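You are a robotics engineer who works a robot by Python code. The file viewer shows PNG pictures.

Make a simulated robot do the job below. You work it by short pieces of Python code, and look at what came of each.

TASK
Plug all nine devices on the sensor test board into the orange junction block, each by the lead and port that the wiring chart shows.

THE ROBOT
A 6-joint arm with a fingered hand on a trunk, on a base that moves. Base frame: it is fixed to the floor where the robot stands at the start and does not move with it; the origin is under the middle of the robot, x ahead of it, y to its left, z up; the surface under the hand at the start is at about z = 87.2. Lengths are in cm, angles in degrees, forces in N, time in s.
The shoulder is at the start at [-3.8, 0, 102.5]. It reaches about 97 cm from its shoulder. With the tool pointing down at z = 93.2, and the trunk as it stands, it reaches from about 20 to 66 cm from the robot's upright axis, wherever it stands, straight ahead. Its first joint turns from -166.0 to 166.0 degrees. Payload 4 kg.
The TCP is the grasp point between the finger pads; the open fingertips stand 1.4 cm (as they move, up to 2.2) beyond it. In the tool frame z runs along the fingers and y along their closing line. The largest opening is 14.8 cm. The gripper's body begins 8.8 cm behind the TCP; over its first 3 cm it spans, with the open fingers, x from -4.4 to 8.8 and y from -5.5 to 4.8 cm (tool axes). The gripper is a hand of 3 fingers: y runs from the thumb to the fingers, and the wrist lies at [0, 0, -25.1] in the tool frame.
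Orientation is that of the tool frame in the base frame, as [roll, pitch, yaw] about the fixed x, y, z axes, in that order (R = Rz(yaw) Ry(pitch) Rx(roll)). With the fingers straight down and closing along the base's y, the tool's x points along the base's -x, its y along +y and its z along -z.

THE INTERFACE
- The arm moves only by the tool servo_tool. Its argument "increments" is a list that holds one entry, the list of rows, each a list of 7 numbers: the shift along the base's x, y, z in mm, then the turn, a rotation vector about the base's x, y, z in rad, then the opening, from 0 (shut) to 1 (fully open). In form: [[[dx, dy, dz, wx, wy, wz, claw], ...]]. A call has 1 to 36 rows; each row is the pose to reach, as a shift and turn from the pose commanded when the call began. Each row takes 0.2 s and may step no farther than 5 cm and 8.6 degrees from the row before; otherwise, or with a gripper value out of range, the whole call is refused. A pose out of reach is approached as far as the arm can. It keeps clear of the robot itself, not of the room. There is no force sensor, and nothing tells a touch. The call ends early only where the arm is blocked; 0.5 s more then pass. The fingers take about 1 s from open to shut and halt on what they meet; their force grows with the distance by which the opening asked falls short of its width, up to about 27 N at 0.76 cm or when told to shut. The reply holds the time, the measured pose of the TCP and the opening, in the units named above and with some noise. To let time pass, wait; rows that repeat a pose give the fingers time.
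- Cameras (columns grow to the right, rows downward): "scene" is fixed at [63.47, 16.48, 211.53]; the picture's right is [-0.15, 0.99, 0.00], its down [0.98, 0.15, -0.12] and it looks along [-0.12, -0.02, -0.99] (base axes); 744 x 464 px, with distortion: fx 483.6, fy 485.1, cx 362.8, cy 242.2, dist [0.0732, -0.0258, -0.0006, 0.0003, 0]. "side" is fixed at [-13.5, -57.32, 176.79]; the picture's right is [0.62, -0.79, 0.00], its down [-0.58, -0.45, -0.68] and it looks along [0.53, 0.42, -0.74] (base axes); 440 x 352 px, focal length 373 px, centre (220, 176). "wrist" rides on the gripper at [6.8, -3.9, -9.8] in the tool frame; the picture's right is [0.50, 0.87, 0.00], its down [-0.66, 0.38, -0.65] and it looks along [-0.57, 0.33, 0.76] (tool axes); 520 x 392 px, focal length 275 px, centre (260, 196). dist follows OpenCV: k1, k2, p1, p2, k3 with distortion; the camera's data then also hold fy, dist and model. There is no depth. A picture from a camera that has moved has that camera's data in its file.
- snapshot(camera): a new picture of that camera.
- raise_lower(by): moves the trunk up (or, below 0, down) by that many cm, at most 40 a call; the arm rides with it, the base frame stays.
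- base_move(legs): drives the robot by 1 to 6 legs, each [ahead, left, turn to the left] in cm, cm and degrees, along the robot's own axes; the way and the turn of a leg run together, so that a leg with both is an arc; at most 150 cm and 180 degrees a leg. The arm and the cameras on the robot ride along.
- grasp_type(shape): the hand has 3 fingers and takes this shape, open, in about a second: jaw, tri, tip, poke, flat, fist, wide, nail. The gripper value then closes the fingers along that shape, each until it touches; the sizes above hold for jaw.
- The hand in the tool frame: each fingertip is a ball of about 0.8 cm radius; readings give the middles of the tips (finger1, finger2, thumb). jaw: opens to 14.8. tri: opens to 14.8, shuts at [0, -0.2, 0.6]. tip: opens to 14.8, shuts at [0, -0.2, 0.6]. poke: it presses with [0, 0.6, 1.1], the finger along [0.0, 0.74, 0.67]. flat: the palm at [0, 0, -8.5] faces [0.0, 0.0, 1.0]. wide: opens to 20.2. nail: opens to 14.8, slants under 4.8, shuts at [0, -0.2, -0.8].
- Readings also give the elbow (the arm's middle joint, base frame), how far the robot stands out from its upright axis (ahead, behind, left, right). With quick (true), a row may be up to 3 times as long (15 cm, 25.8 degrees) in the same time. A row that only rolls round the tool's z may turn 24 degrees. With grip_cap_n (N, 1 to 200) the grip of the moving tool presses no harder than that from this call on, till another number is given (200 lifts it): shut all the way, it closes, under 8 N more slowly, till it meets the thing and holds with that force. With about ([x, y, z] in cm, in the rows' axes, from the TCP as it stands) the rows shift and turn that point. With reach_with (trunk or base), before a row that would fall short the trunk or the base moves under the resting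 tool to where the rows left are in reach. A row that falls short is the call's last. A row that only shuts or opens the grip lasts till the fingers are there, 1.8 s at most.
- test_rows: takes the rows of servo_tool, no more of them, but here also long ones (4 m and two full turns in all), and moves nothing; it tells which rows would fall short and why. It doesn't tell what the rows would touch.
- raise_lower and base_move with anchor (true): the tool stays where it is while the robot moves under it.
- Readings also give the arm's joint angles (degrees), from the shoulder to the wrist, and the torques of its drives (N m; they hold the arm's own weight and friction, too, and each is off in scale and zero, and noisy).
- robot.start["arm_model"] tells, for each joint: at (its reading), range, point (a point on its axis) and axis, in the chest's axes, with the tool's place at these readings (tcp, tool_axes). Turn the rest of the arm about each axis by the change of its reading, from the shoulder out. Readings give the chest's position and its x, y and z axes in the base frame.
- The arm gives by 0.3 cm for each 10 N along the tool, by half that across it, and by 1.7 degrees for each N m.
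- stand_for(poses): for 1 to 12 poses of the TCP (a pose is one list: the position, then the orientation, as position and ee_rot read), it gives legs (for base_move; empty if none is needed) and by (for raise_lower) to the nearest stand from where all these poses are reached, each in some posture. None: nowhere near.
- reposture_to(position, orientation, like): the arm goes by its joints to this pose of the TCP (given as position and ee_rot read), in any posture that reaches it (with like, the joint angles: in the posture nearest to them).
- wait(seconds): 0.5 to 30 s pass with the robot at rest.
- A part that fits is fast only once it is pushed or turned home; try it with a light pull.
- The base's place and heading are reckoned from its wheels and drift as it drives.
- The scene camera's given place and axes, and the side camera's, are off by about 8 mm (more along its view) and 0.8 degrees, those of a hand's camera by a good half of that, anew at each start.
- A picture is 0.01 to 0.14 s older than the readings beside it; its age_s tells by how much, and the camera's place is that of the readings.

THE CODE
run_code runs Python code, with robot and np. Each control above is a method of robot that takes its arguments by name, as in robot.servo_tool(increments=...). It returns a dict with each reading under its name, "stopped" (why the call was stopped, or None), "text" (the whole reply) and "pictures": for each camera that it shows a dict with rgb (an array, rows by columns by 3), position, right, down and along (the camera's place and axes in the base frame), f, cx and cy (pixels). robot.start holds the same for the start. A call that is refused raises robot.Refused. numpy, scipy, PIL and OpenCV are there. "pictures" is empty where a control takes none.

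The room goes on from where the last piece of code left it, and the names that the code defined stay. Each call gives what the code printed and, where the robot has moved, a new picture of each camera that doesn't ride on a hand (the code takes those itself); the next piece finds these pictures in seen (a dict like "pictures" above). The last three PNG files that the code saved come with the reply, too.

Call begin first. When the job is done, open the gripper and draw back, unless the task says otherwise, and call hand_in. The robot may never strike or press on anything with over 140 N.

Request:
begin()

```text
The code runs in /workdir/runs/start0.
clock: 0.0
position: [40.31, 14.71, 118.75]
ee_rot: [180.0, 0.0, 180.0]
grip_width: 14.8
shape: jaw
fingertips: [[7.11, 4.08, 0.59], [-7.06, 4.1, 0.57], [0.0, -8.19, 0.64]]
joint angles: [-22.4, 3.1, 0.0, 73.4, -4.1, 93.4, -68.2]
joint torques: [-1.68, -17.42, 1.04, -4.13, -0.14, 0.04, 0.0]
elbow: [8.34, 2.38, 137.7]
trunk travel left (down, up): [-17.5, 14.2]
robot x, y, heading: [0.0, 0.21, -0.2]
stands out: [48.6, 31.3, 35.3, 26.0]
chest position: [-6.82, -0.02, 103.16]
chest axes: [[0.9823, 0.0, -0.1875], [0.0, 1.0, 0.0], [0.1875, 0.0, 0.9823]]
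at 0 s; pictures: scene, side
```

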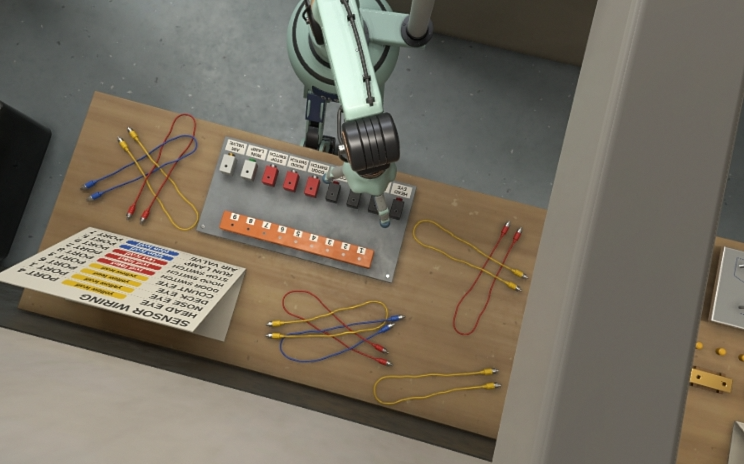

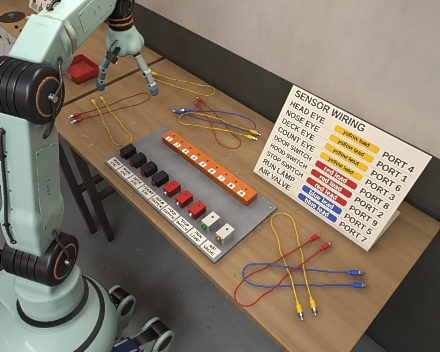

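```python
import time, json
from PIL import Image
print(robot.start.keys())
print(json.dumps(robot.start['arm_model']))
def save(rgb,name,scale=1,box=None):
    im=Image.fromarray(np.asarray(rgb).astype(np.uint8))
    if box: im=im.crop(box)
    if scale!=1: im=im.resize((int(im.width*scale),int(im.height*scale)),Image.BICUBIC)
    im.save(name)
P=robot.start['pictures']
for k in P: print(k,{a:b for a,b in P[k].items() if a!='rgb'})
save(P['side']['rgb'],'side.png',3)
save(P['scene']['rgb'],'scene.png',3,(0,80,560,420))
r=robot.snapshot(camera='wrist')
print(r['text'])
w=r['pictures']['wrist']
print({a:b for a,b in w.items() if a!='rgb'})
save(w['rgb'],'w.png',2)
```

```text
dict_keys(['stopped', 'text', 'clock', 'position', 'ee_rot', 'grip_width', 'shape', 'fingertips', 'joint angles', 'joint torques', 'elbow', 'trunk travel left (down, up)', 'robot x, y, heading', 'stands out', 'chest position', 'chest axes', 'pictures', 'arm_model'])
{"at": [-22.36, 3.11, 0.0, 73.44, -4.1, 93.43, -68.24], "range": [[-164.0, 164.0], [-84.0, 118.0], [0.0, 0.0], [2.0, 147.0], [-164.0, 164.0], [-115.0, 115.0], [-172.0, 172.0]], "point": [[3.0, 0.0, -16.75], [3.0, 0.0, 0.0], [3.56, 0.23, 11.22], [8.39, 2.22, 37.18], [17.52, 5.97, 43.45], [38.66, 14.67, 48.91], [39.97, 14.67, 42.04]], "axis": [[0.0, 0.0, -1.0], [-0.3805, 0.9248, 0.0], [0.0, 0.0, 0.0], [-0.3805, 0.9248, 0.0], [0.8994, 0.37, 0.2326], [-0.3641, 0.9287, -0.0695], [0.1875, 0.0, -0.9823]], "slides": [false, false, false, false, false, false, false], "tcp": [43.36, 14.67, 24.29], "tool_axes": [[-0.9823, 0.0, -0.1875], [0.0, 1.0, 0.0], [0.1875, 0.0, -0.9823]]}
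scene {'position': array([ 63.47,  16.48, 211.53]), 'right': array([-0.1543,  0.988 ,  0.    ]), 'down': array([ 0.9811,  0.1532, -0.1184]), 'along': array([-0.117 , -0.0183, -0.993 ]), 'f': 483.6, 'cx': 362.8, 'cy': 242.2, 'fy': 485.1, 'dist': array([ 0.0732, -0.0258, -0.0006,  0.0003,  0.    ]), 'model': 'radial', 'age_s': 0.109}
wrist {'position': array([ 33.42,  10.74, 128.42]), 'right': array([-4.998e-01,  8.661e-01,  7.000e-04]), 'down': array([0.6551, 0.3774, 0.6545]), 'along': array([ 0.5667,  0.3276, -0.756 ]), 'f': 275.3, 'cx': 260.0, 'cy': 196.0, 'age_s': 0.03}
side {'position': array([-13.5 , -57.32, 176.79]), 'right': array([ 0.6162, -0.7876,  0.    ]), 'down': array([-0.5797, -0.4535, -0.677 ]), 'along': array([ 0.5332,  0.4172, -0.736 ]), 'f': 372.9, 'cx': 220.0, 'cy': 176.0, 'age_s': 0.105}
taken
{'position': array([ 33.42,  10.74, 128.42]), 'right': array([-4.998e-01,  8.661e-01,  7.000e-04]), 'down': array([0.6551, 0.3774, 0.6545]), 'along': array([ 0.5667,  0.3276, -0.756 ]), 'f': 275.3, 'cx': 260.0, 'cy': 196.0, 'age_s': 0.03}
at 0 s; pictures: side.png, scene.png, w.png
```

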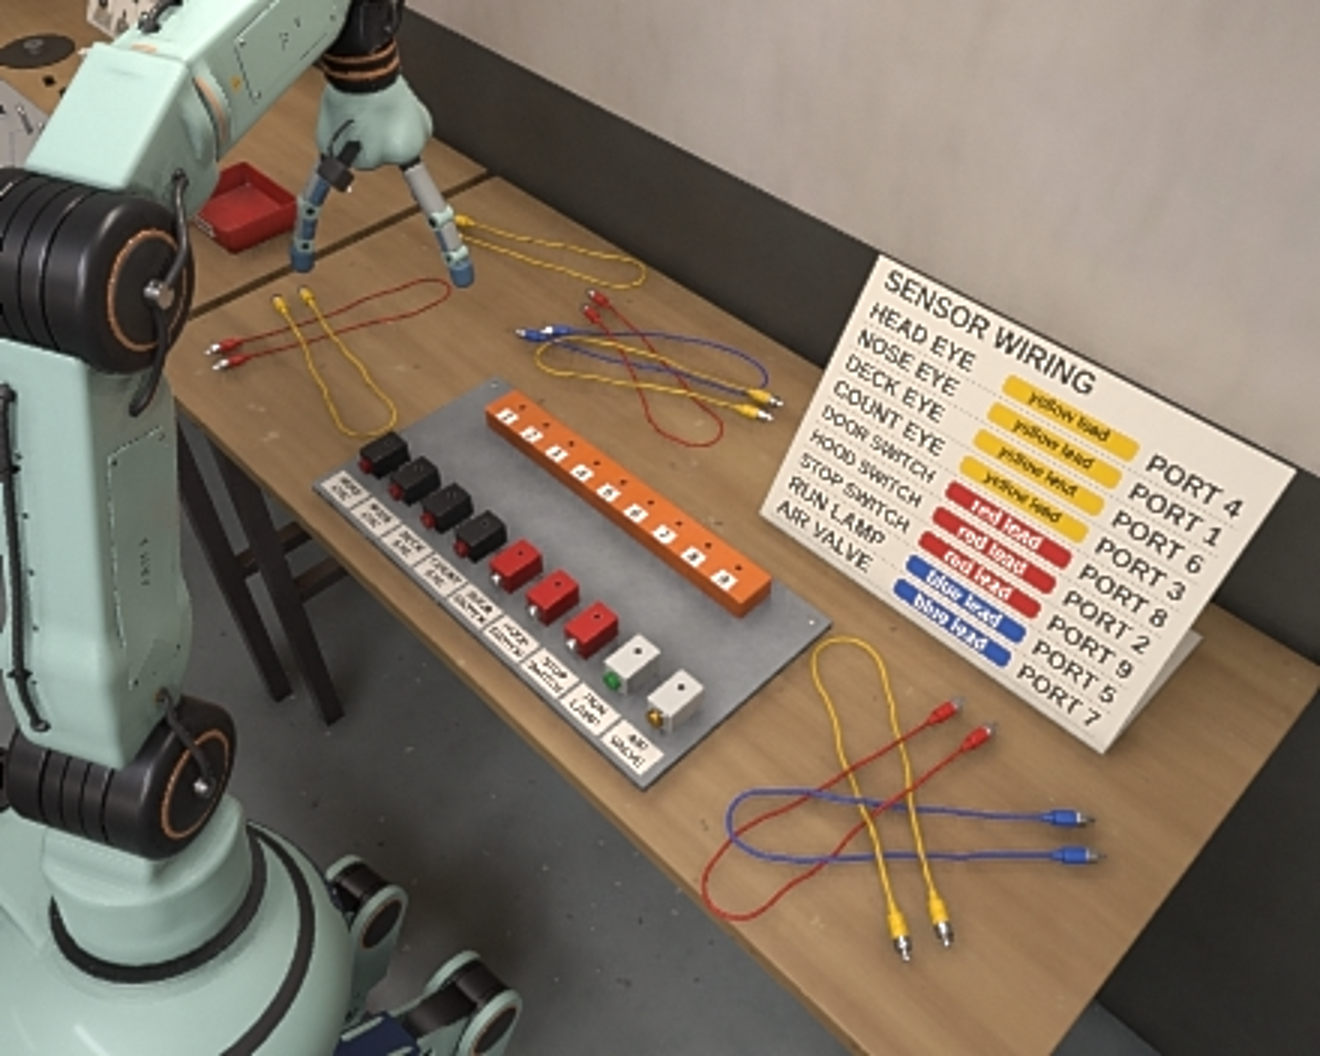

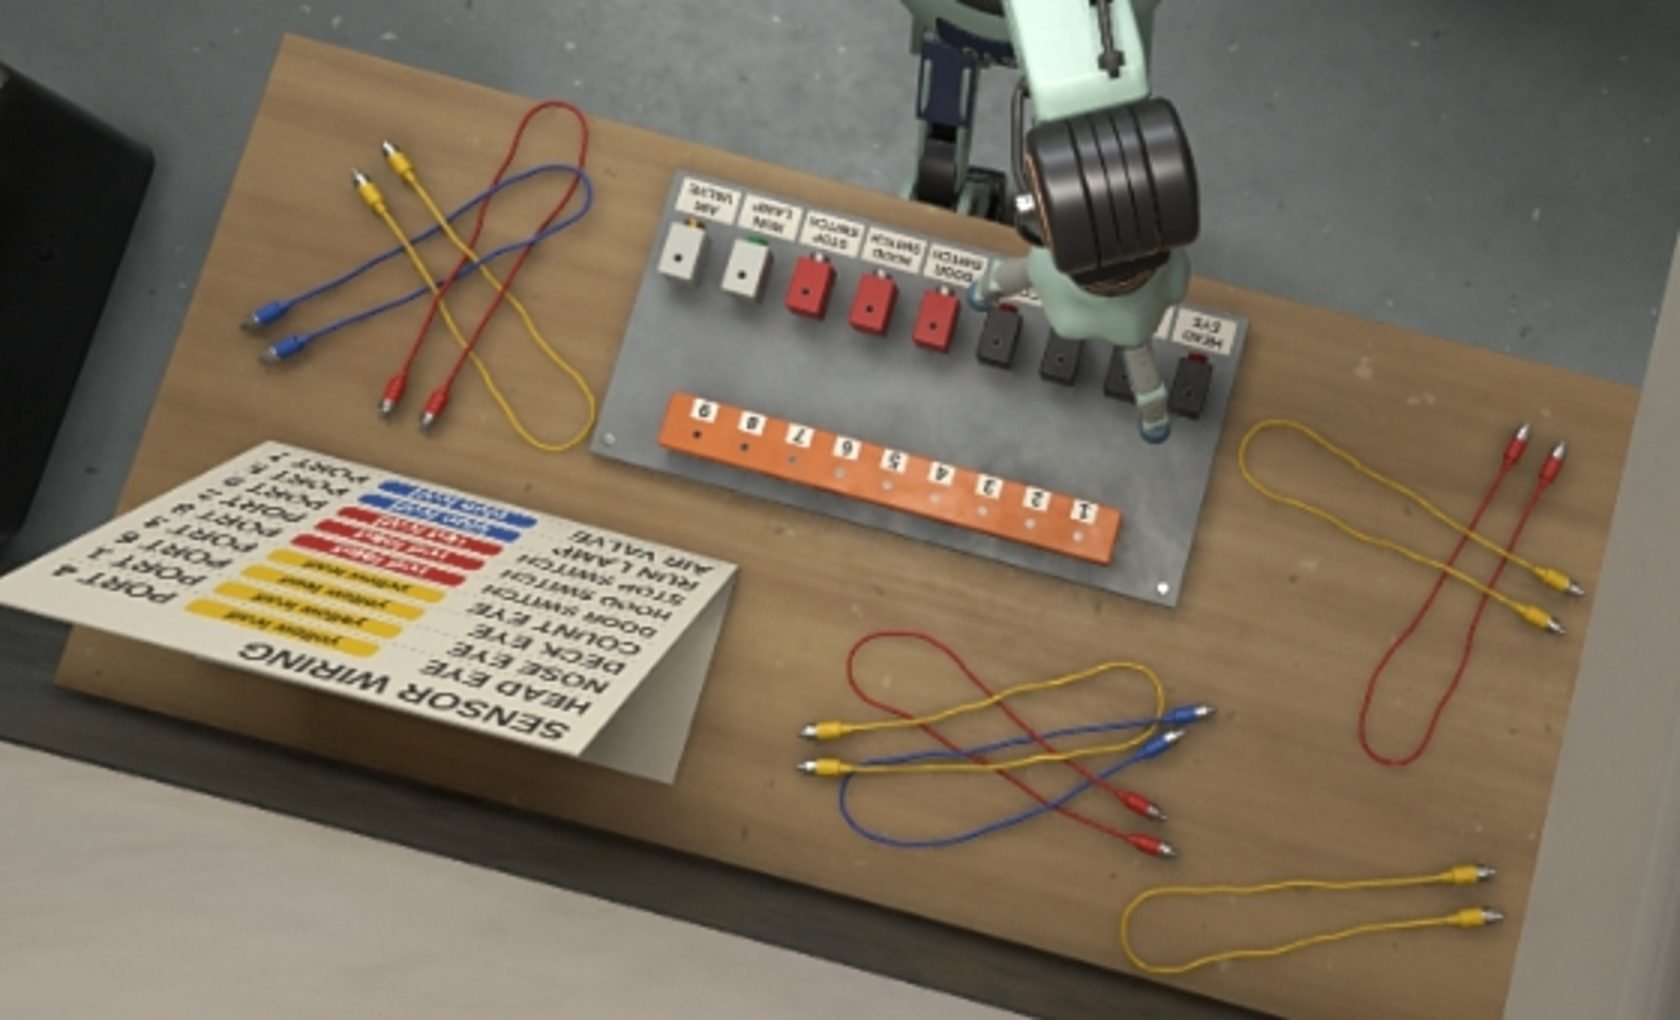

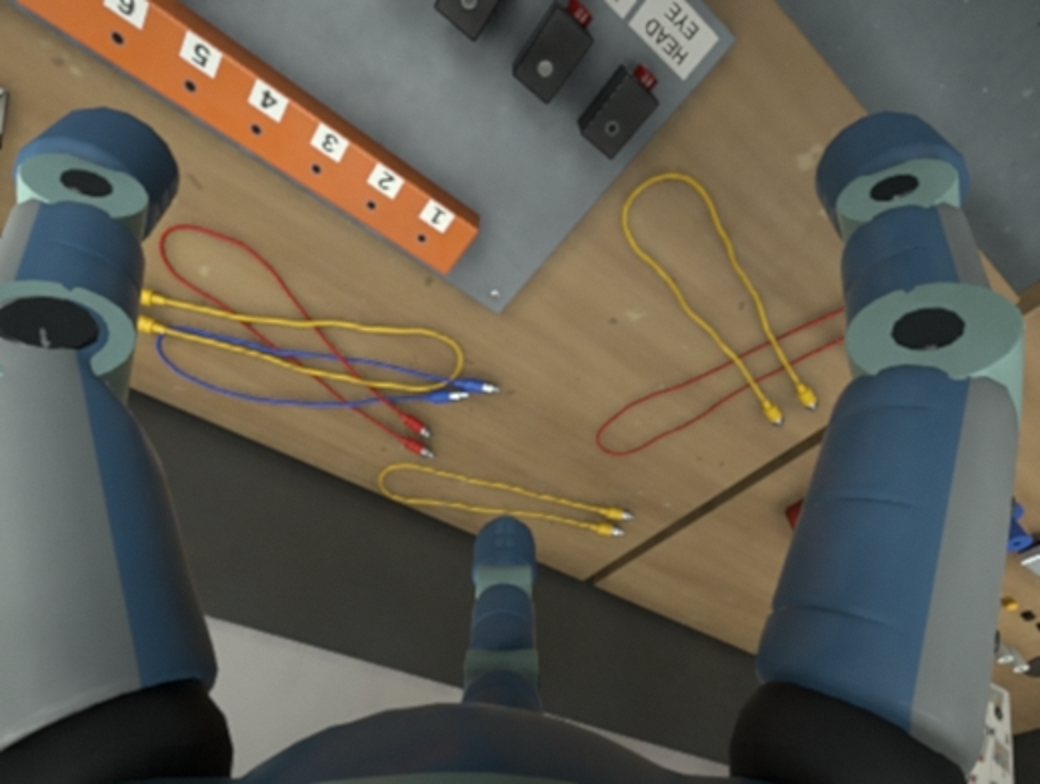

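```python
import cv2
from scipy.spatial.transform import Rotation as Rot
np.set_printoptions(precision=2,suppress=True,linewidth=150)
def Kd(c):
    K=np.array([[c['f'],0,c['cx']],[0,c.get('fy',c['f']),c['cy']],[0,0,1.]])
    return K,np.array(c.get('dist',np.zeros(5)),float)
def Rc(c): return np.array([c['right'],c['down'],c['along']],float).T
def ray(c,u,v):
    K,d=Kd(c)
    p=cv2.undistortPoints(np.array([[[u,v]]],float),K,d)[0,0]
    r=Rc(c)@np.array([p[0],p[1],1.]); return np.array(c['position'],float),r/np.linalg.norm(r)
def onz(c,u,v,z):
    o,r=ray(c,u,v); return o+r*(z-o[2])/r[2]
def proj(c,p):
    K,d=Kd(c); q=(np.atleast_2d(p)-c['position'])@Rc(c)
    uv=cv2.projectPoints(q.reshape(-1,1,3).astype(float),np.zeros(3),np.zeros(3),K,d)[0].reshape(-1,2)
    return uv[0] if np.ndim(p)==1 else uv
def tri(obs):
    A=np.zeros((3,3));b=np.zeros(3)
    for c,u,v in obs:
        o,r=ray(c,u,v);M=np.eye(3)-np.outer(r,r);A+=M;b+=M@o
    p=np.linalg.solve(A,b)
    return p,[proj(c,p)-[u,v] for c,u,v in obs]
sc=P['scene'];sd=P['side']
S=lambda x,y:(sc,x/3,y/3+80)
D=lambda x,y:(sd,x/3,y/3)
W=lambda x,y:(w,x/2,y/2)
print('port1',tri([S(1077,537),D(521,407),W(421,238)]))
print('port9',tri([S(697,434),D(738,568)]))
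print('air',tri([S(678,258),D(681,687)]))
print('head',tri([S(1190,392),D(390,446),W(612,128)]))
print('screw',tri([S(1163,588),D(494,385),W(494,293)]))
for n,p in dict(c1=(288,33),c2=(55,685),c3=(1640,388),c4=(1340,1020),b1=(678,170),b2=(1248,318),b3=(1175,606),b4=(592,452),y1=(385,143),y1b=(412,178),y2=(356,172),bl=(243,327),r=(385,415),ym=(800,733),bm=(1213,711),rm=(1165,815),yf=(1495,873),yl=(1583,590),rl=(1525,425),chart1=(738,565),chart2=(672,782),chart3=(270,441)).items():
    print(n,onz(*S(*p),87))
```

```text
port1 (array([52.83, 13.99, 91.78]), [array([ 0.52, -3.26]), array([1.67, 1.69]), array([1.67, 7.46])])
port9 (array([ 49.66, -18.47,  90.8 ]), [array([ 1.56, -0.89]), array([ 1.41, -0.21])])
air (array([ 34.9 , -22.73,  90.51]), [array([ 2.21, -1.32]), array([ 2.29, -0.28])])
head (array([39.57, 21.4 , 91.59]), [array([ 0.09, -2.31]), array([1.8 , 0.89]), array([2.46, 5.09])])
screw (array([55.84, 21.62, 88.85]), [array([-0.2 , -2.81]), array([1.49, 2.08]), array([2.18, 7.15])])
c1 [ 20.24 -61.22  87.  ]
c2 [ 78.29 -67.68  87.  ]
c3 [33.03 59.86 87.  ]
c4 [89.   41.33 87.  ]
b1 [ 26.76 -25.79  87.  ]
b2 [32.02 25.69 87.  ]
b3 [57.79 23.09 87.  ]
b4 [ 52.44 -28.46  87.  ]
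y1 [ 28.54 -51.13  87.  ]
y1b [ 31.23 -48.24  87.  ]
y2 [ 31.5  -53.04  87.  ]
bl [ 46.44 -59.54  87.  ]
r [ 52.03 -46.28  87.  ]
ym [73.18 -6.63 87.  ]
bm [66.03 27.56 87.  ]
rm [75.14 24.8  87.  ]
yf [75.41 52.48 87.  ]
yl [51.04 57.08 87.  ]
rl [37.72 50.59 87.  ]
chart1 [ 60.08 -14.39  87.  ]
chart2 [ 78.72 -16.43  87.  ]
chart3 [ 55.72 -55.21  87.  ]
at 0 s; pictures: none, as the robot has not moved
```

```python
def Rof(r): return Rot.from_euler('xyz',r['ee_rot'],degrees=True).as_matrix()
r=robot.grasp_type(shape='nail'); print(r['text'])
ims=[]
for g in [0.5,0.32,0.2,0.1,0.0]:
    r=robot.servo_tool(increments=[[[0,0,0,0,0,0,g]]*2])
    print(g,r['grip_width'],r['fingertips'],r['position'],r['ee_rot'],list(r['pictures']))
    ims.append(robot.snapshot(camera='wrist')['pictures']['wrist']['rgb'])
print(r['text'])
ims.append(cv2.resize(robot.snapshot(camera='side')['pictures']['side']['rgb'][0:110,60:206],(520,392),interpolation=cv2.INTER_CUBIC))
save(np.vstack([np.hstack(ims[:3]),np.hstack(ims[3:])]),'a.png')
```

```text
clock: 0.9
position: [40.31, 14.71, 118.75]
ee_rot: [180.0, 0.0, 180.0]
grip_width: 14.8
shape: nail
fingertips: [[7.11, 4.08, 0.59], [-7.06, 4.1, 0.57], [0.0, -8.19, 0.64]]
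joint angles: [-22.4, 3.1, 0.0, 73.4, -4.1, 93.4, -68.2]
joint torques: [-1.98, -17.07, 0.84, -3.9, -0.12, -0.03, 0.01]
elbow: [8.34, 2.38, 137.7]
trunk travel left (down, up): [-17.5, 14.2]
robot x, y, heading: [0.0, 0.21, -0.2]
stands out: [48.6, 31.3, 35.3, 26.0]
chest position: [-6.82, -0.02, 103.16]
chest axes: [[0.9823, 0.0, -0.1875], [0.0, 1.0, 0.0], [0.1875, 0.0, 0.9823]]
0.5 7.24 [[3.85, 2.19, 0.52], [-3.8, 2.15, 0.66], [-0.04, -4.49, 0.58]] [40.32, 14.71, 118.75] [180.0, 0.0, 180.0] []
0.32 4.86 [[2.72, 1.61, -0.78], [-2.71, 1.68, -0.74], [-0.04, -3.24, -0.88]] [40.31, 14.71, 118.75] [180.0, 0.0, 180.0] []
0.2 2.94 [[2.04, 1.17, -0.85], [-1.96, 1.27, -0.79], [0.01, -2.28, -0.82]] [40.31, 14.71, 118.75] [180.0, 0.0, 180.0] []
0.1 1.42 [[1.31, 0.68, -0.93], [-1.35, 0.74, -0.8], [-0.02, -1.51, -0.87]] [40.31, 14.71, 118.75] [180.0, 0.0, 180.0] []
0.0 0.0 [[0.54, 0.46, -0.76], [-0.48, 0.35, -0.99], [0.06, -0.53, -0.85]] [40.32, 14.71, 118.75] [180.0, 0.0, 180.0] []
clock: 8.6
position: [40.32, 14.71, 118.75]
ee_rot: [180.0, 0.0, 180.0]
grip_width: 0.0
shape: nail
fingertips: [[0.54, 0.46, -0.76], [-0.48, 0.35, -0.99], [0.06, -0.53, -0.85]]
joint angles: [-22.4, 3.1, 0.0, 73.4, -4.1, 93.4, -68.2]
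joint torques: [-2.07, -17.02, 0.67, -3.83, -0.05, 0.01, 0.03]
elbow: [8.34, 2.38, 137.7]
joints allow a turn about the tool's z of: [240.0, -100.0]
trunk travel left (down, up): [-17.5, 14.2]
robot x, y, heading: [0.0, 0.21, -0.2]
stands out: [46.1, 31.3, 35.3, 26.0]
chest position: [-6.82, -0.02, 103.16]
chest axes: [[0.9823, 0.0, -0.1875], [0.0, 1.0, 0.0], [0.1875, 0.0, 0.9823]]
at 9 s; pictures: scene, side, a.png
```

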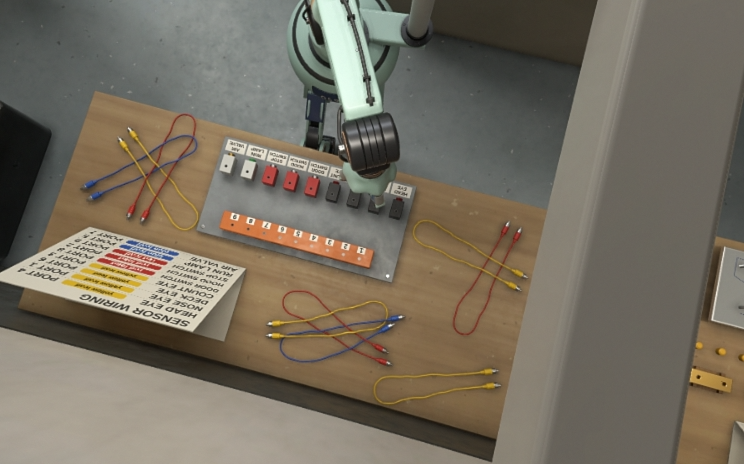

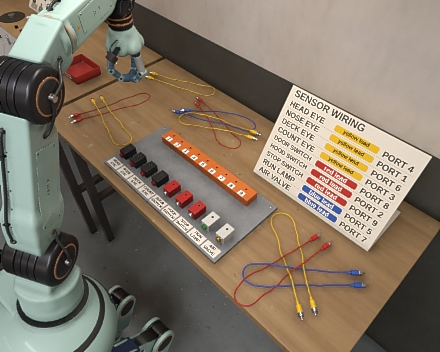

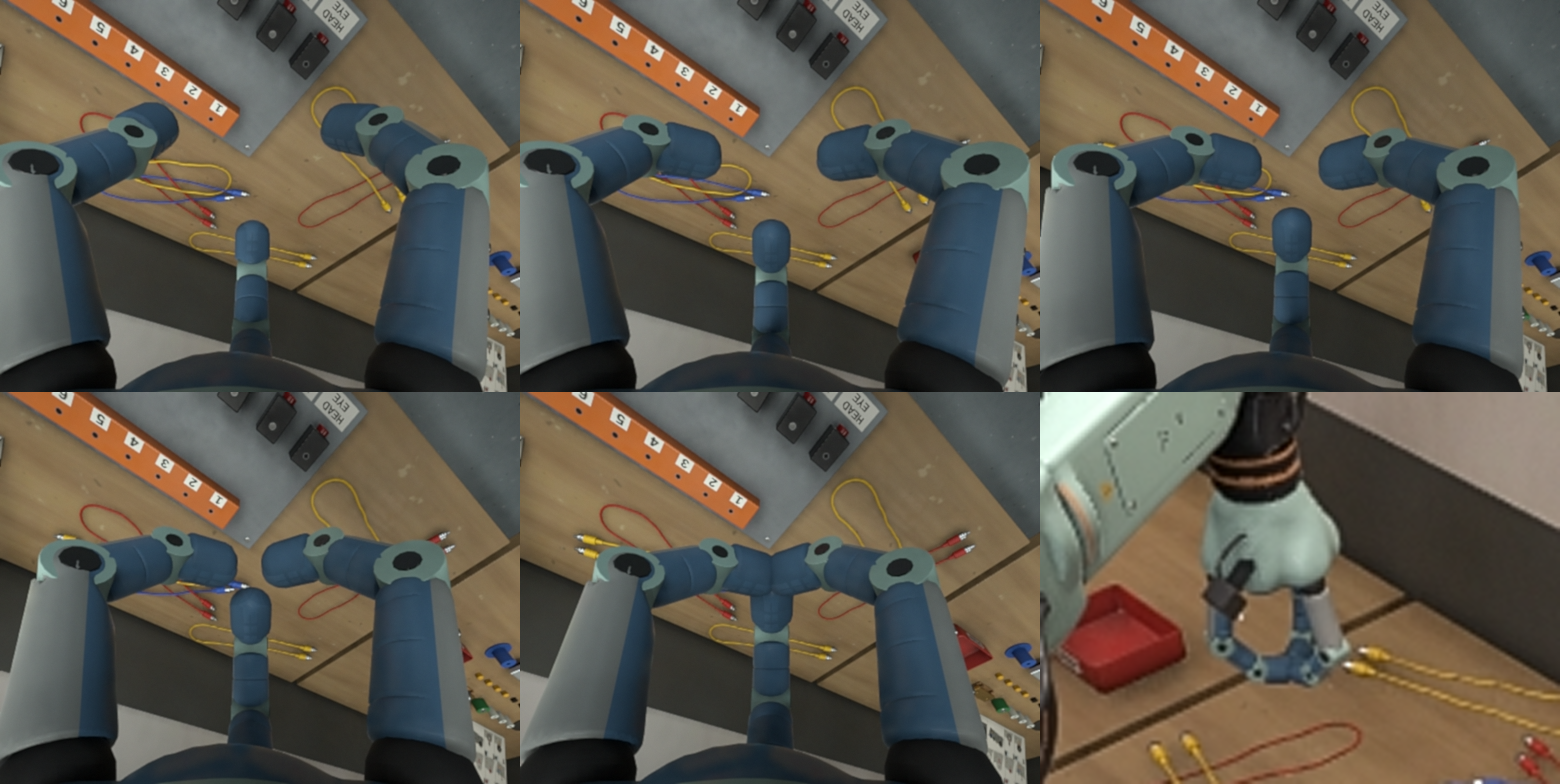

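```python
ims=[]
for sh in ['tip','tri','jaw']:
    r=robot.grasp_type(shape=sh)
    row=[]
    for g in [0.2,0.07]:
        r=robot.servo_tool(increments=[[[0,0,0,0,0,0,g]]*2])
        print(sh,g,r['grip_width'],r['fingertips'])
        row.append(robot.snapshot(camera='wrist')['pictures']['wrist']['rgb'])
    row.append(cv2.resize(robot.snapshot(camera='side')['pictures']['side']['rgb'][0:110,60:206],(520,392),interpolation=cv2.INTER_CUBIC))
    ims.append(np.hstack(row))
save(np.vstack(ims),'a.png')
```

```text
tip 0.2 2.95 [[1.93, 1.02, 0.64], [-1.88, 1.09, 0.55], [-0.07, -2.28, 0.64]]
tip 0.07 1.05 [[1.13, 0.56, 0.52], [-1.16, 0.67, 0.54], [0.06, -1.33, 0.6]]
tri 0.2 2.94 [[1.91, 1.05, 0.47], [-1.84, 1.1, 0.59], [0.03, -2.34, 0.56]]
tri 0.07 1.0 [[1.14, 0.6, 0.61], [-1.16, 0.6, 0.66], [-0.02, -1.32, 0.58]]
jaw 0.2 2.98 [[1.92, 1.1, 0.68], [-2.03, 1.12, 0.57], [0.0, -2.34, 0.62]]
jaw 0.07 1.1 [[0.71, 0.44, 0.37], [-0.69, 0.38, 0.27], [0.0, -0.89, 0.25]]
at 24 s; pictures: scene, side, a.png
```

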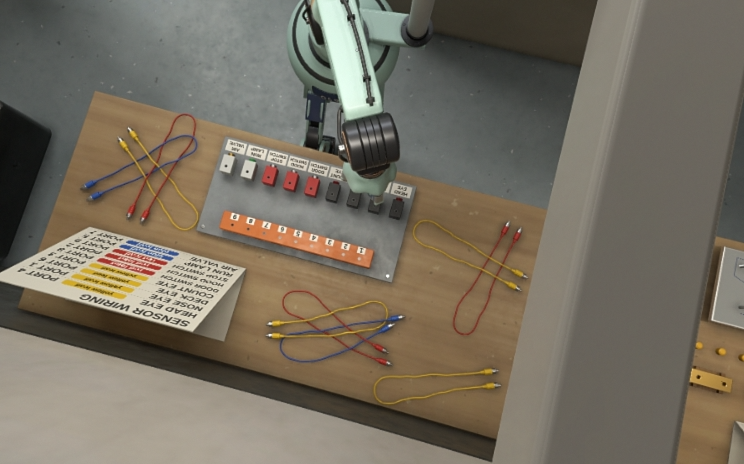

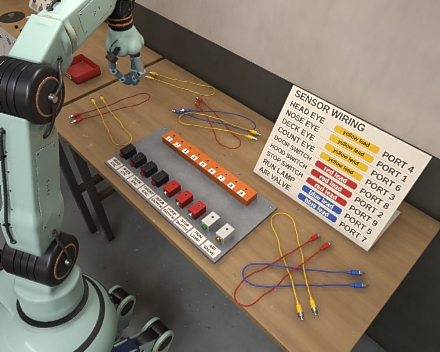

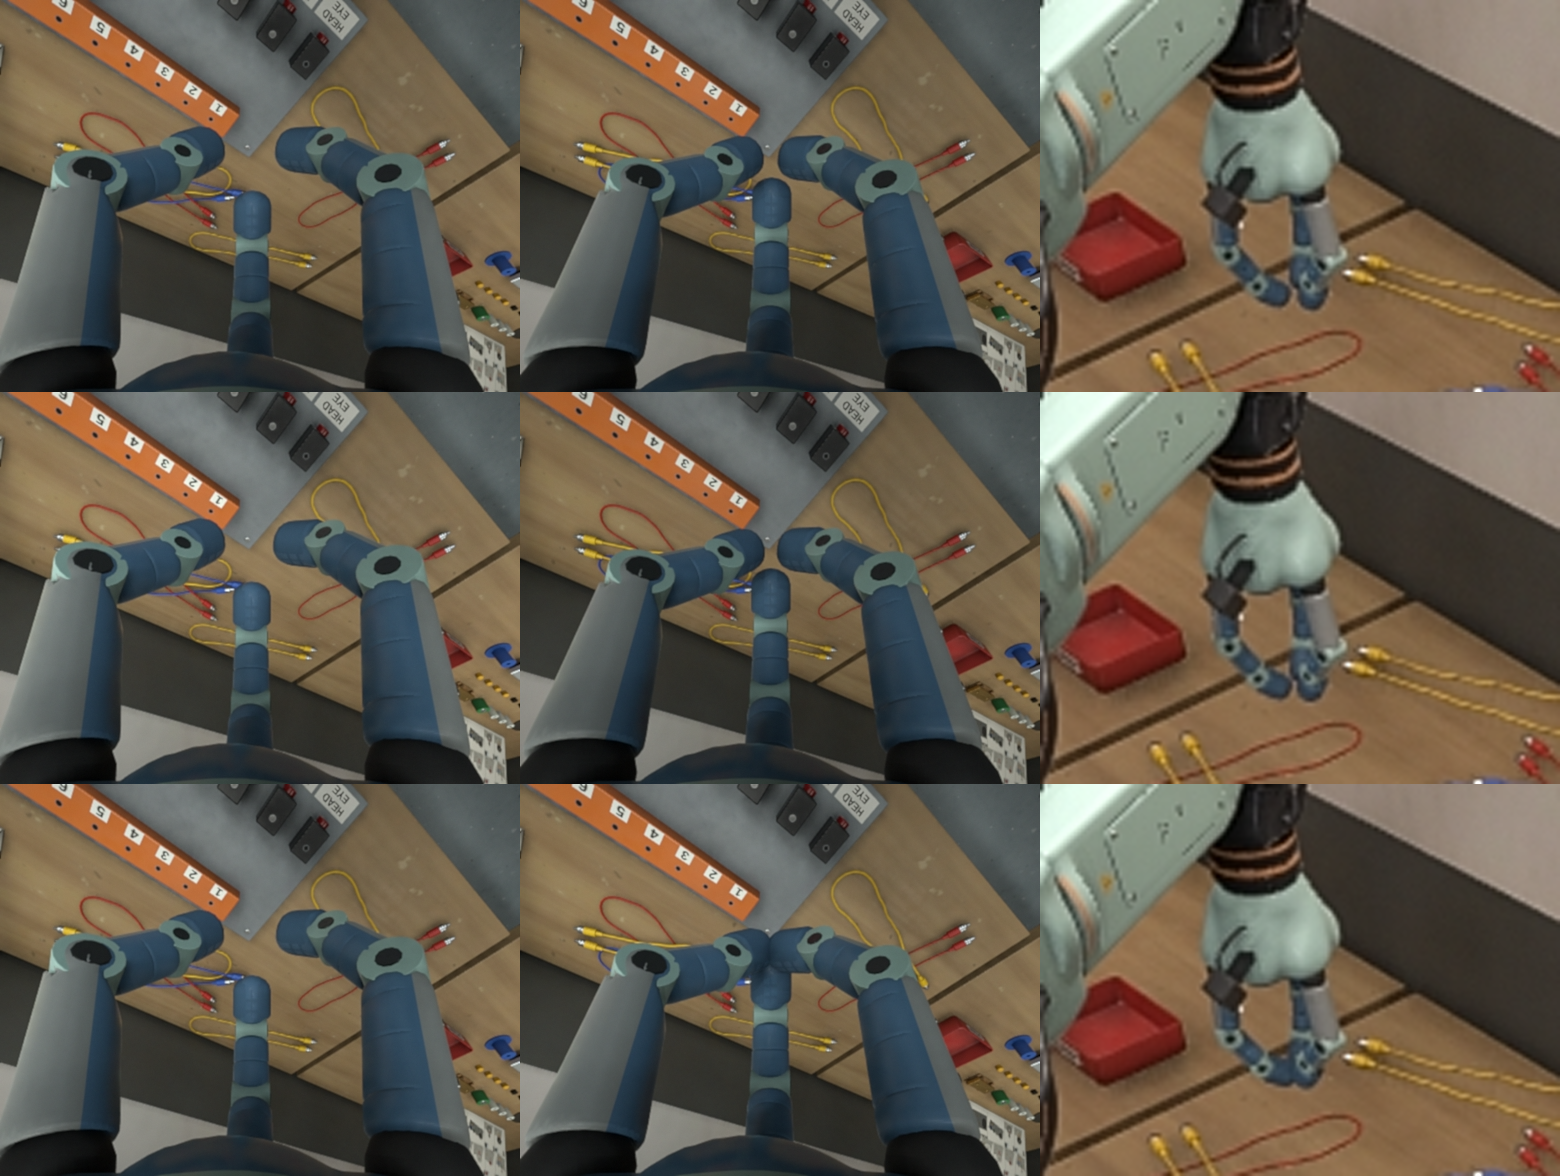

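```python
st={'r':r,'g':0.07}
def upd(r):
    st['r']=r
    if r.get('stopped'): print('STOPPED:',r['stopped'])
    return r
def pose():
    r=st['r']; return np.array(r['position'],float),Rof(r)
def Rz(a): return Rot.from_euler('z',a,degrees=True).as_matrix()
def Ry(a): return Rot.from_euler('y',a,degrees=True).as_matrix()
def Rx(a): return Rot.from_euler('x',a,degrees=True).as_matrix()
RD=np.diag([-1.,1,-1])
def mkrows(way,p0,R0,g,step=3.0,astep=7.0):
    rows=[];pp,RR=p0,R0
    for wp in way:
        p,R=np.array(wp[0],float),wp[1]
        if R is None: R=RR
        rv=Rot.from_matrix(R@RR.T).as_rotvec()
        n=int(max(1,np.ceil(np.linalg.norm(p-pp)/step),np.ceil(np.degrees(np.linalg.norm(rv))/astep)))
        for i in range(1,n+1):
            q=pp+(p-pp)*i/n;Q=Rot.from_rotvec(rv*i/n).as_matrix()@RR
            rows.append((q,Q))
        pp,RR=p,R
    return rows
def rel(rows,p0,R0,g):
    return [[*(10*(q-p0)).tolist(),*Rot.from_matrix(Q@R0.T).as_rotvec().tolist(),float(g)] for q,Q in rows]
cmd={'p':None,'R':None}
def sync():
    cmd['p'],cmd['R']=pose()
sync()
def path(way,g=None,step=3.0,astep=7.0,hold=0,**kw):
    if g is not None: st['g']=g
    rows=mkrows(way,cmd['p'],cmd['R'],st['g'],step,astep)
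    rows+= [rows[-1]]*hold
    while rows:
        n=min(len(rows),20 if astep>5 else 36)
        ch,rows=rows[:n],rows[n:]
        r=upd(robot.servo_tool(increments=[rel(ch,cmd['p'],cmd['R'],st['g'])],**kw))
        cmd['p'],cmd['R']=ch[-1]
        p,R=pose()
        e=np.linalg.norm(p-cmd['p']);ea=np.degrees(Rot.from_matrix(R@cmd['R'].T).magnitude())
        if r.get('stopped') or e>1 or ea>3:
            print('OFF',e,ea,r['text']); sync(); raise RuntimeError('move fell short')
    return r
def go(p,R=None,**kw): return path([(p,R)],**kw)
def test(way,step=4.5,astep=8):
    rows=mkrows(way,cmd['p'],cmd['R'],st['g'],step,astep)
    if len(rows)>36: rows=[rows[int(i)] for i in np.linspace(0,len(rows)-1,36)]
    return robot.test_rows(increments=[rel(rows,cmd['p'],cmd['R'],st['g'])])['text']
def grip(g,**kw):
    return go(cmd['p'],cmd['R'],g=g,hold=1,**kw)
def shape(s):
    r=upd(robot.grasp_type(shape=s)); st['g']=1.0; return r
def snap(cam='wrist'):
    r=robot.snapshot(camera=cam); c=dict(r['pictures'][cam])
    if 'position' in r: c['tp']=np.array(r['position'],float);c['tR']=Rof(r)
    else: c['tp'],c['tR']=pose()
    return c
def info():
    r=st['r'];print({k:r[k] for k in ['position','ee_rot','grip_width','fingertips','joint angles','robot x, y, heading','trunk travel left (down, up)']})
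shape('tip')
views=[]
for y in [12,0,-14]:
    go([44,y,104],Rz(-30)@RD)
    info()
    views.append(snap())
print(robot.snapshot(camera='wrist').keys())
for i,c in enumerate(views): save(c['rgb'],f'v{i}.png',2)
```

```text
{'position': [44.07, 12.0, 103.94], 'ee_rot': [179.7, -0.1, 150.0], 'grip_width': 14.79, 'fingertips': [[7.05, 4.12, 0.61], [-7.05, 4.19, 0.54], [0.02, -8.2, 0.64]], 'joint angles': [-15.8, 7.9, 0.0, 90.8, -2.8, 70.8, -43.5], 'robot x, y, heading': [0.0, 0.21, -0.2], 'trunk travel left (down, up)': [-17.5, 14.2]}
{'position': [44.11, -0.07, 104.05], 'ee_rot': [179.5, -0.1, 150.0], 'grip_width': 14.79, 'fingertips': [[7.05, 4.12, 0.61], [-7.05, 4.19, 0.54], [0.02, -8.2, 0.64]], 'joint angles': [0.4, 5.3, 0.0, 94.0, 0.5, 69.7, -60.6], 'robot x, y, heading': [0.0, 0.21, -0.2], 'trunk travel left (down, up)': [-17.5, 14.2]}
{'position': [44.12, -13.94, 104.11], 'ee_rot': [179.6, -0.1, 150.0], 'grip_width': 14.78, 'fingertips': [[7.05, 4.12, 0.61], [-7.05, 4.19, 0.54], [0.02, -8.2, 0.64]], 'joint angles': [18.6, 8.9, 0.0, 89.3, 4.1, 71.5, -79.7], 'robot x, y, heading': [0.0, 0.21, -0.2], 'trunk travel left (down, up)': [-17.5, 14.2]}
dict_keys(['stopped', 'text', 'taken', 'pictures'])
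at 29 s; pictures: scene, side, v0.png, v1.png, v2.png
```

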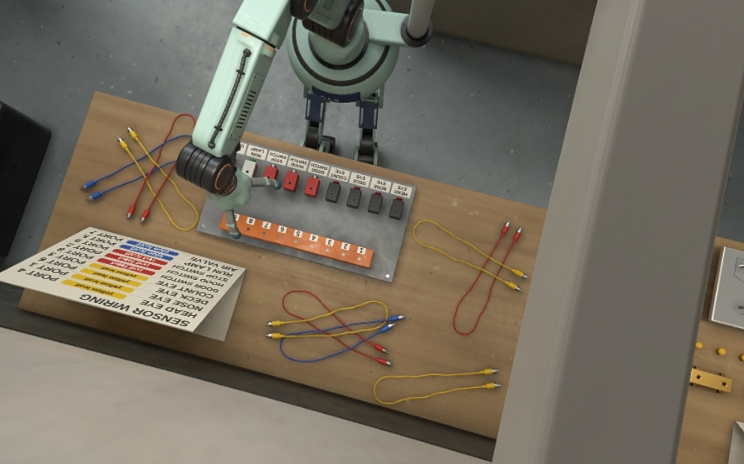

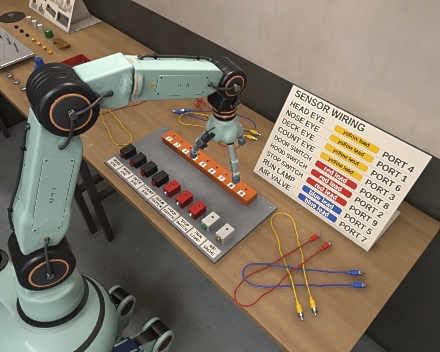

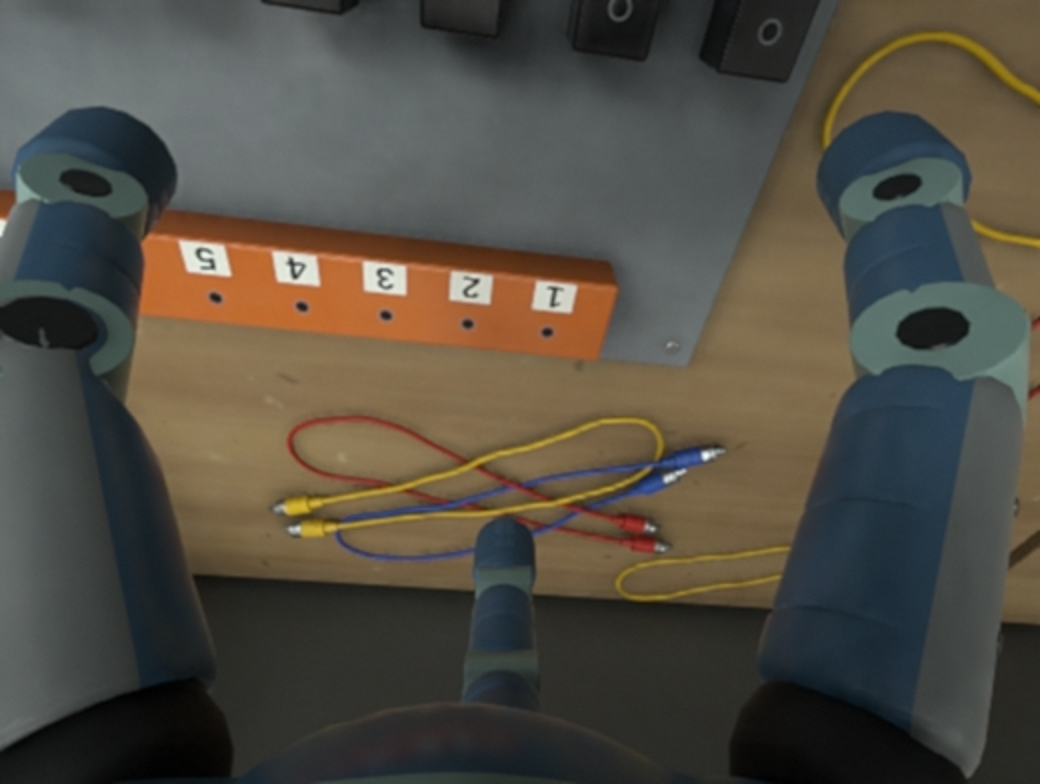

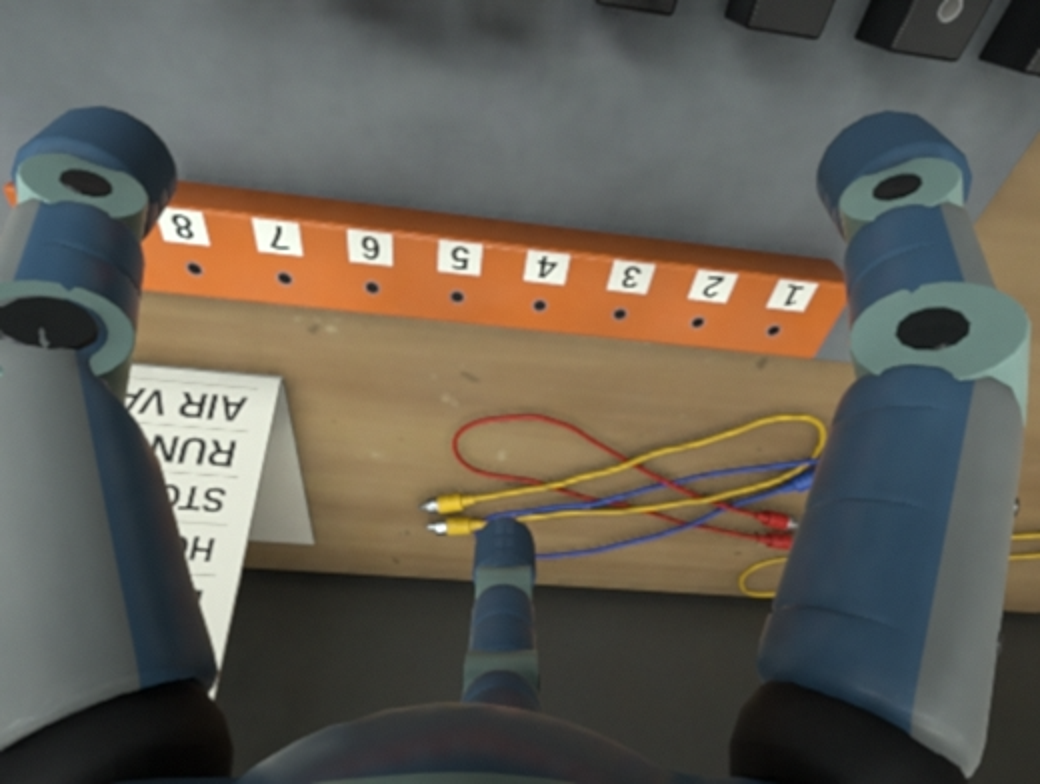

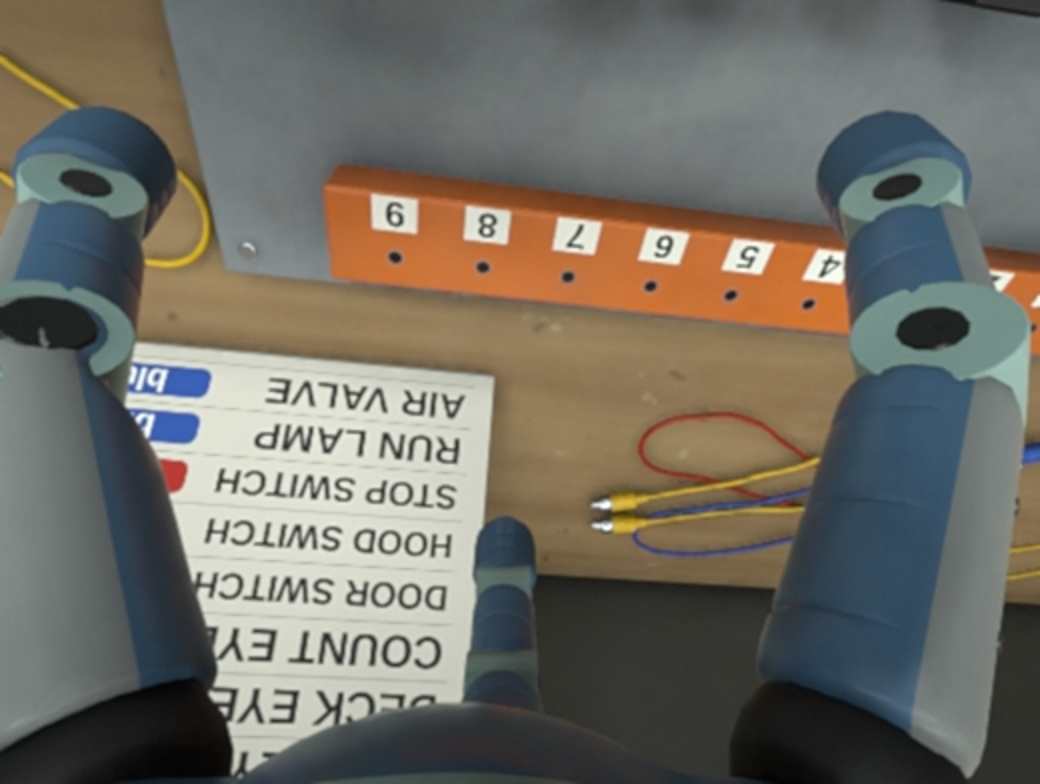

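```python
go([40,-30,106],Rz(-30)@RD); views.append(snap())
go([38,-30,112],Ry(-25)@Rz(-40)@RD); ch=snap()
go([35,-14,106],Ry(20)@Rz(-30)@RD); views.append(snap())
go([37,10,106],Ry(20)@Rz(-30)@RD); views.append(snap())
info()
save(np.hstack([views[3]['rgb'],ch['rgb']])[::-1,::-1],'v0.png',1.6)
save(views[4]['rgb'],'v1.png',2);save(views[5]['rgb'],'v2.png',2)
```

```text
{'position': [37.06, 9.95, 105.93], 'ee_rot': [-169.7, -16.9, 148.5], 'grip_width': 14.78, 'fingertips': [[7.05, 4.12, 0.61], [-7.05, 4.19, 0.54], [0.02, -8.2, 0.64]], 'joint angles': [-13.2, 9.3, 0.0, 87.9, 1.8, 91.7, -47.0], 'robot x, y, heading': [0.0, 0.21, -0.2], 'trunk travel left (down, up)': [-17.5, 14.2]}
at 36 s; pictures: scene, side, v0.png, v1.png, v2.png
```

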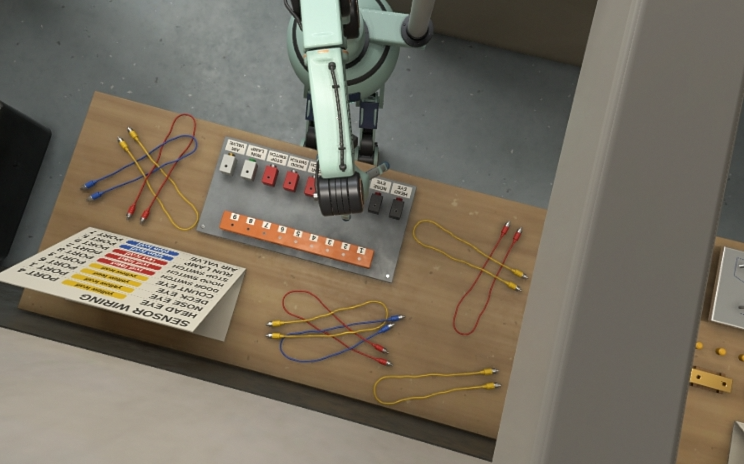

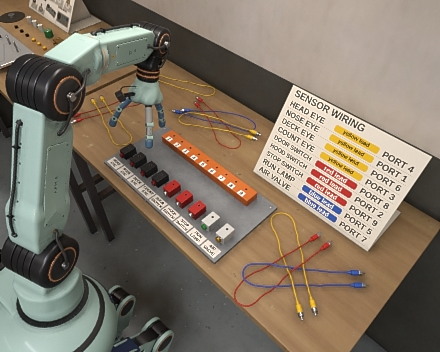

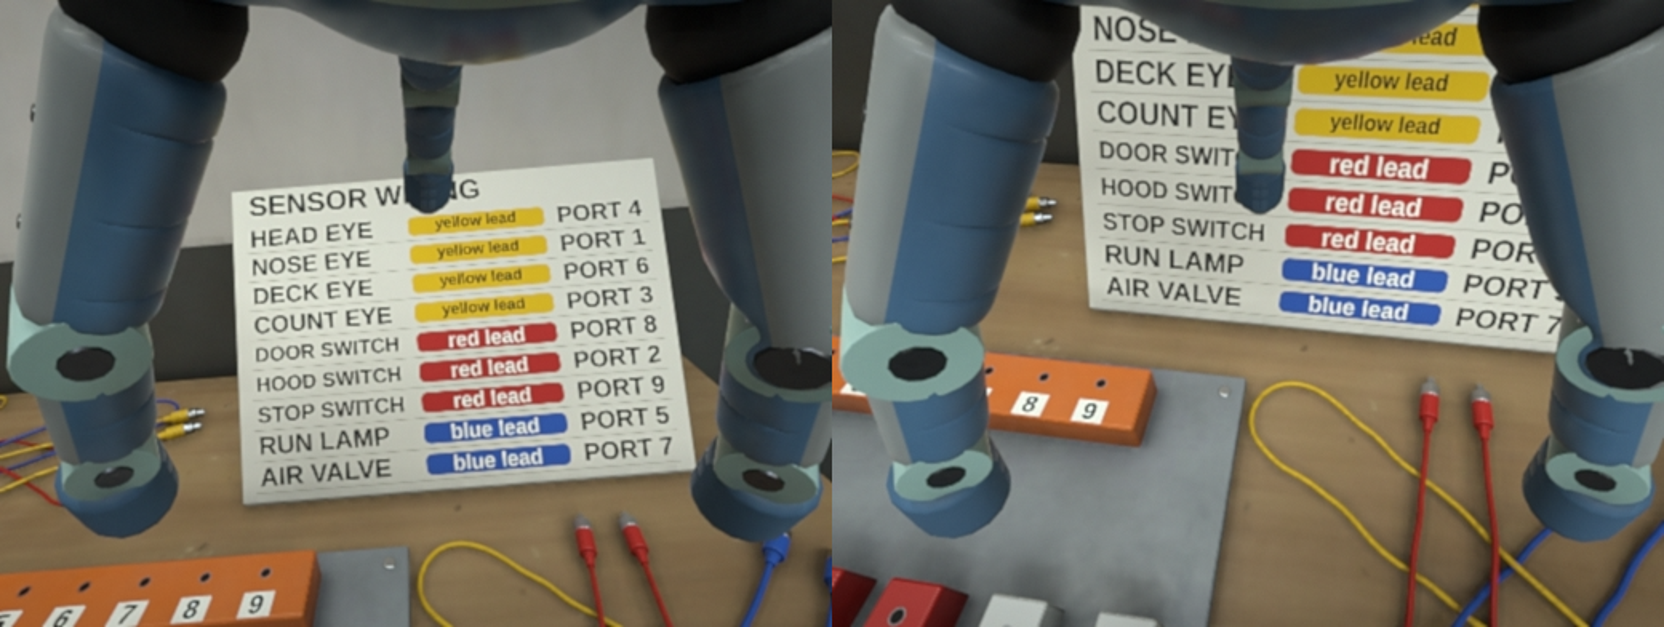

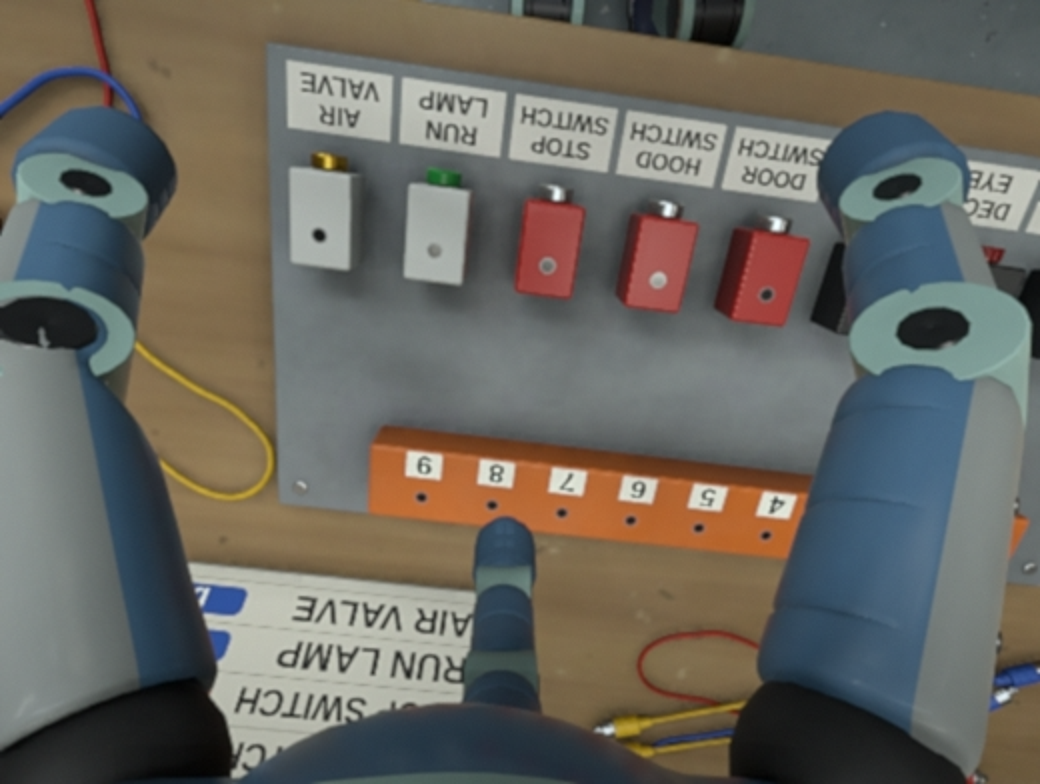

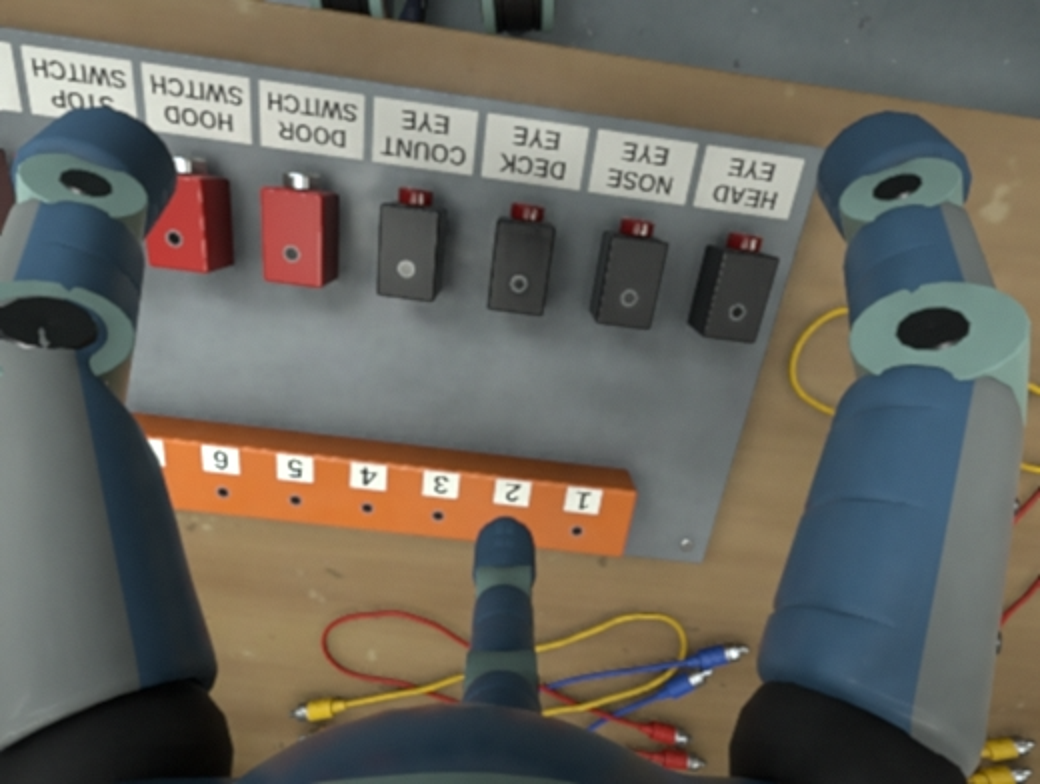

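```python
for p,R in [([42,6,102],Rz(50)@RD),([42,-14,102],Rz(50)@RD),([42,-8,103],Rz(-30)@RD),([44,-4,103],Rz(-120)@RD),([45,16,103],Rz(-120)@RD),([48,12,103],Rz(-165)@Rz(-45)@RD),([46,-8,103],Rz(-210)@RD)]:
    if p==[48,12,103]: go([46,14,103],Rz(-165)@RD)
    go(p,R); upd(robot.wait(seconds=0.5)); views.append(snap())
info()
ims=[c['rgb'] for c in views[6:]]+[views[0]['rgb']*0]*2
save(np.vstack([np.hstack(ims[i:i+3]) for i in (0,3,6)]),'a.png')
```

```text
{'position': [45.83, -7.85, 103.3], 'ee_rot': [180.0, 0.0, -30.0], 'grip_width': 14.78, 'fingertips': [[7.05, 4.12, 0.61], [-7.05, 4.19, 0.54], [0.02, -8.2, 0.64]], 'joint angles': [10.1, 9.6, 0.0, 89.3, 2.1, 70.5, 109.4], 'robot x, y, heading': [0.0, 0.21, -0.2], 'trunk travel left (down, up)': [-17.5, 14.2]}
at 57 s; pictures: scene, side, a.png
```

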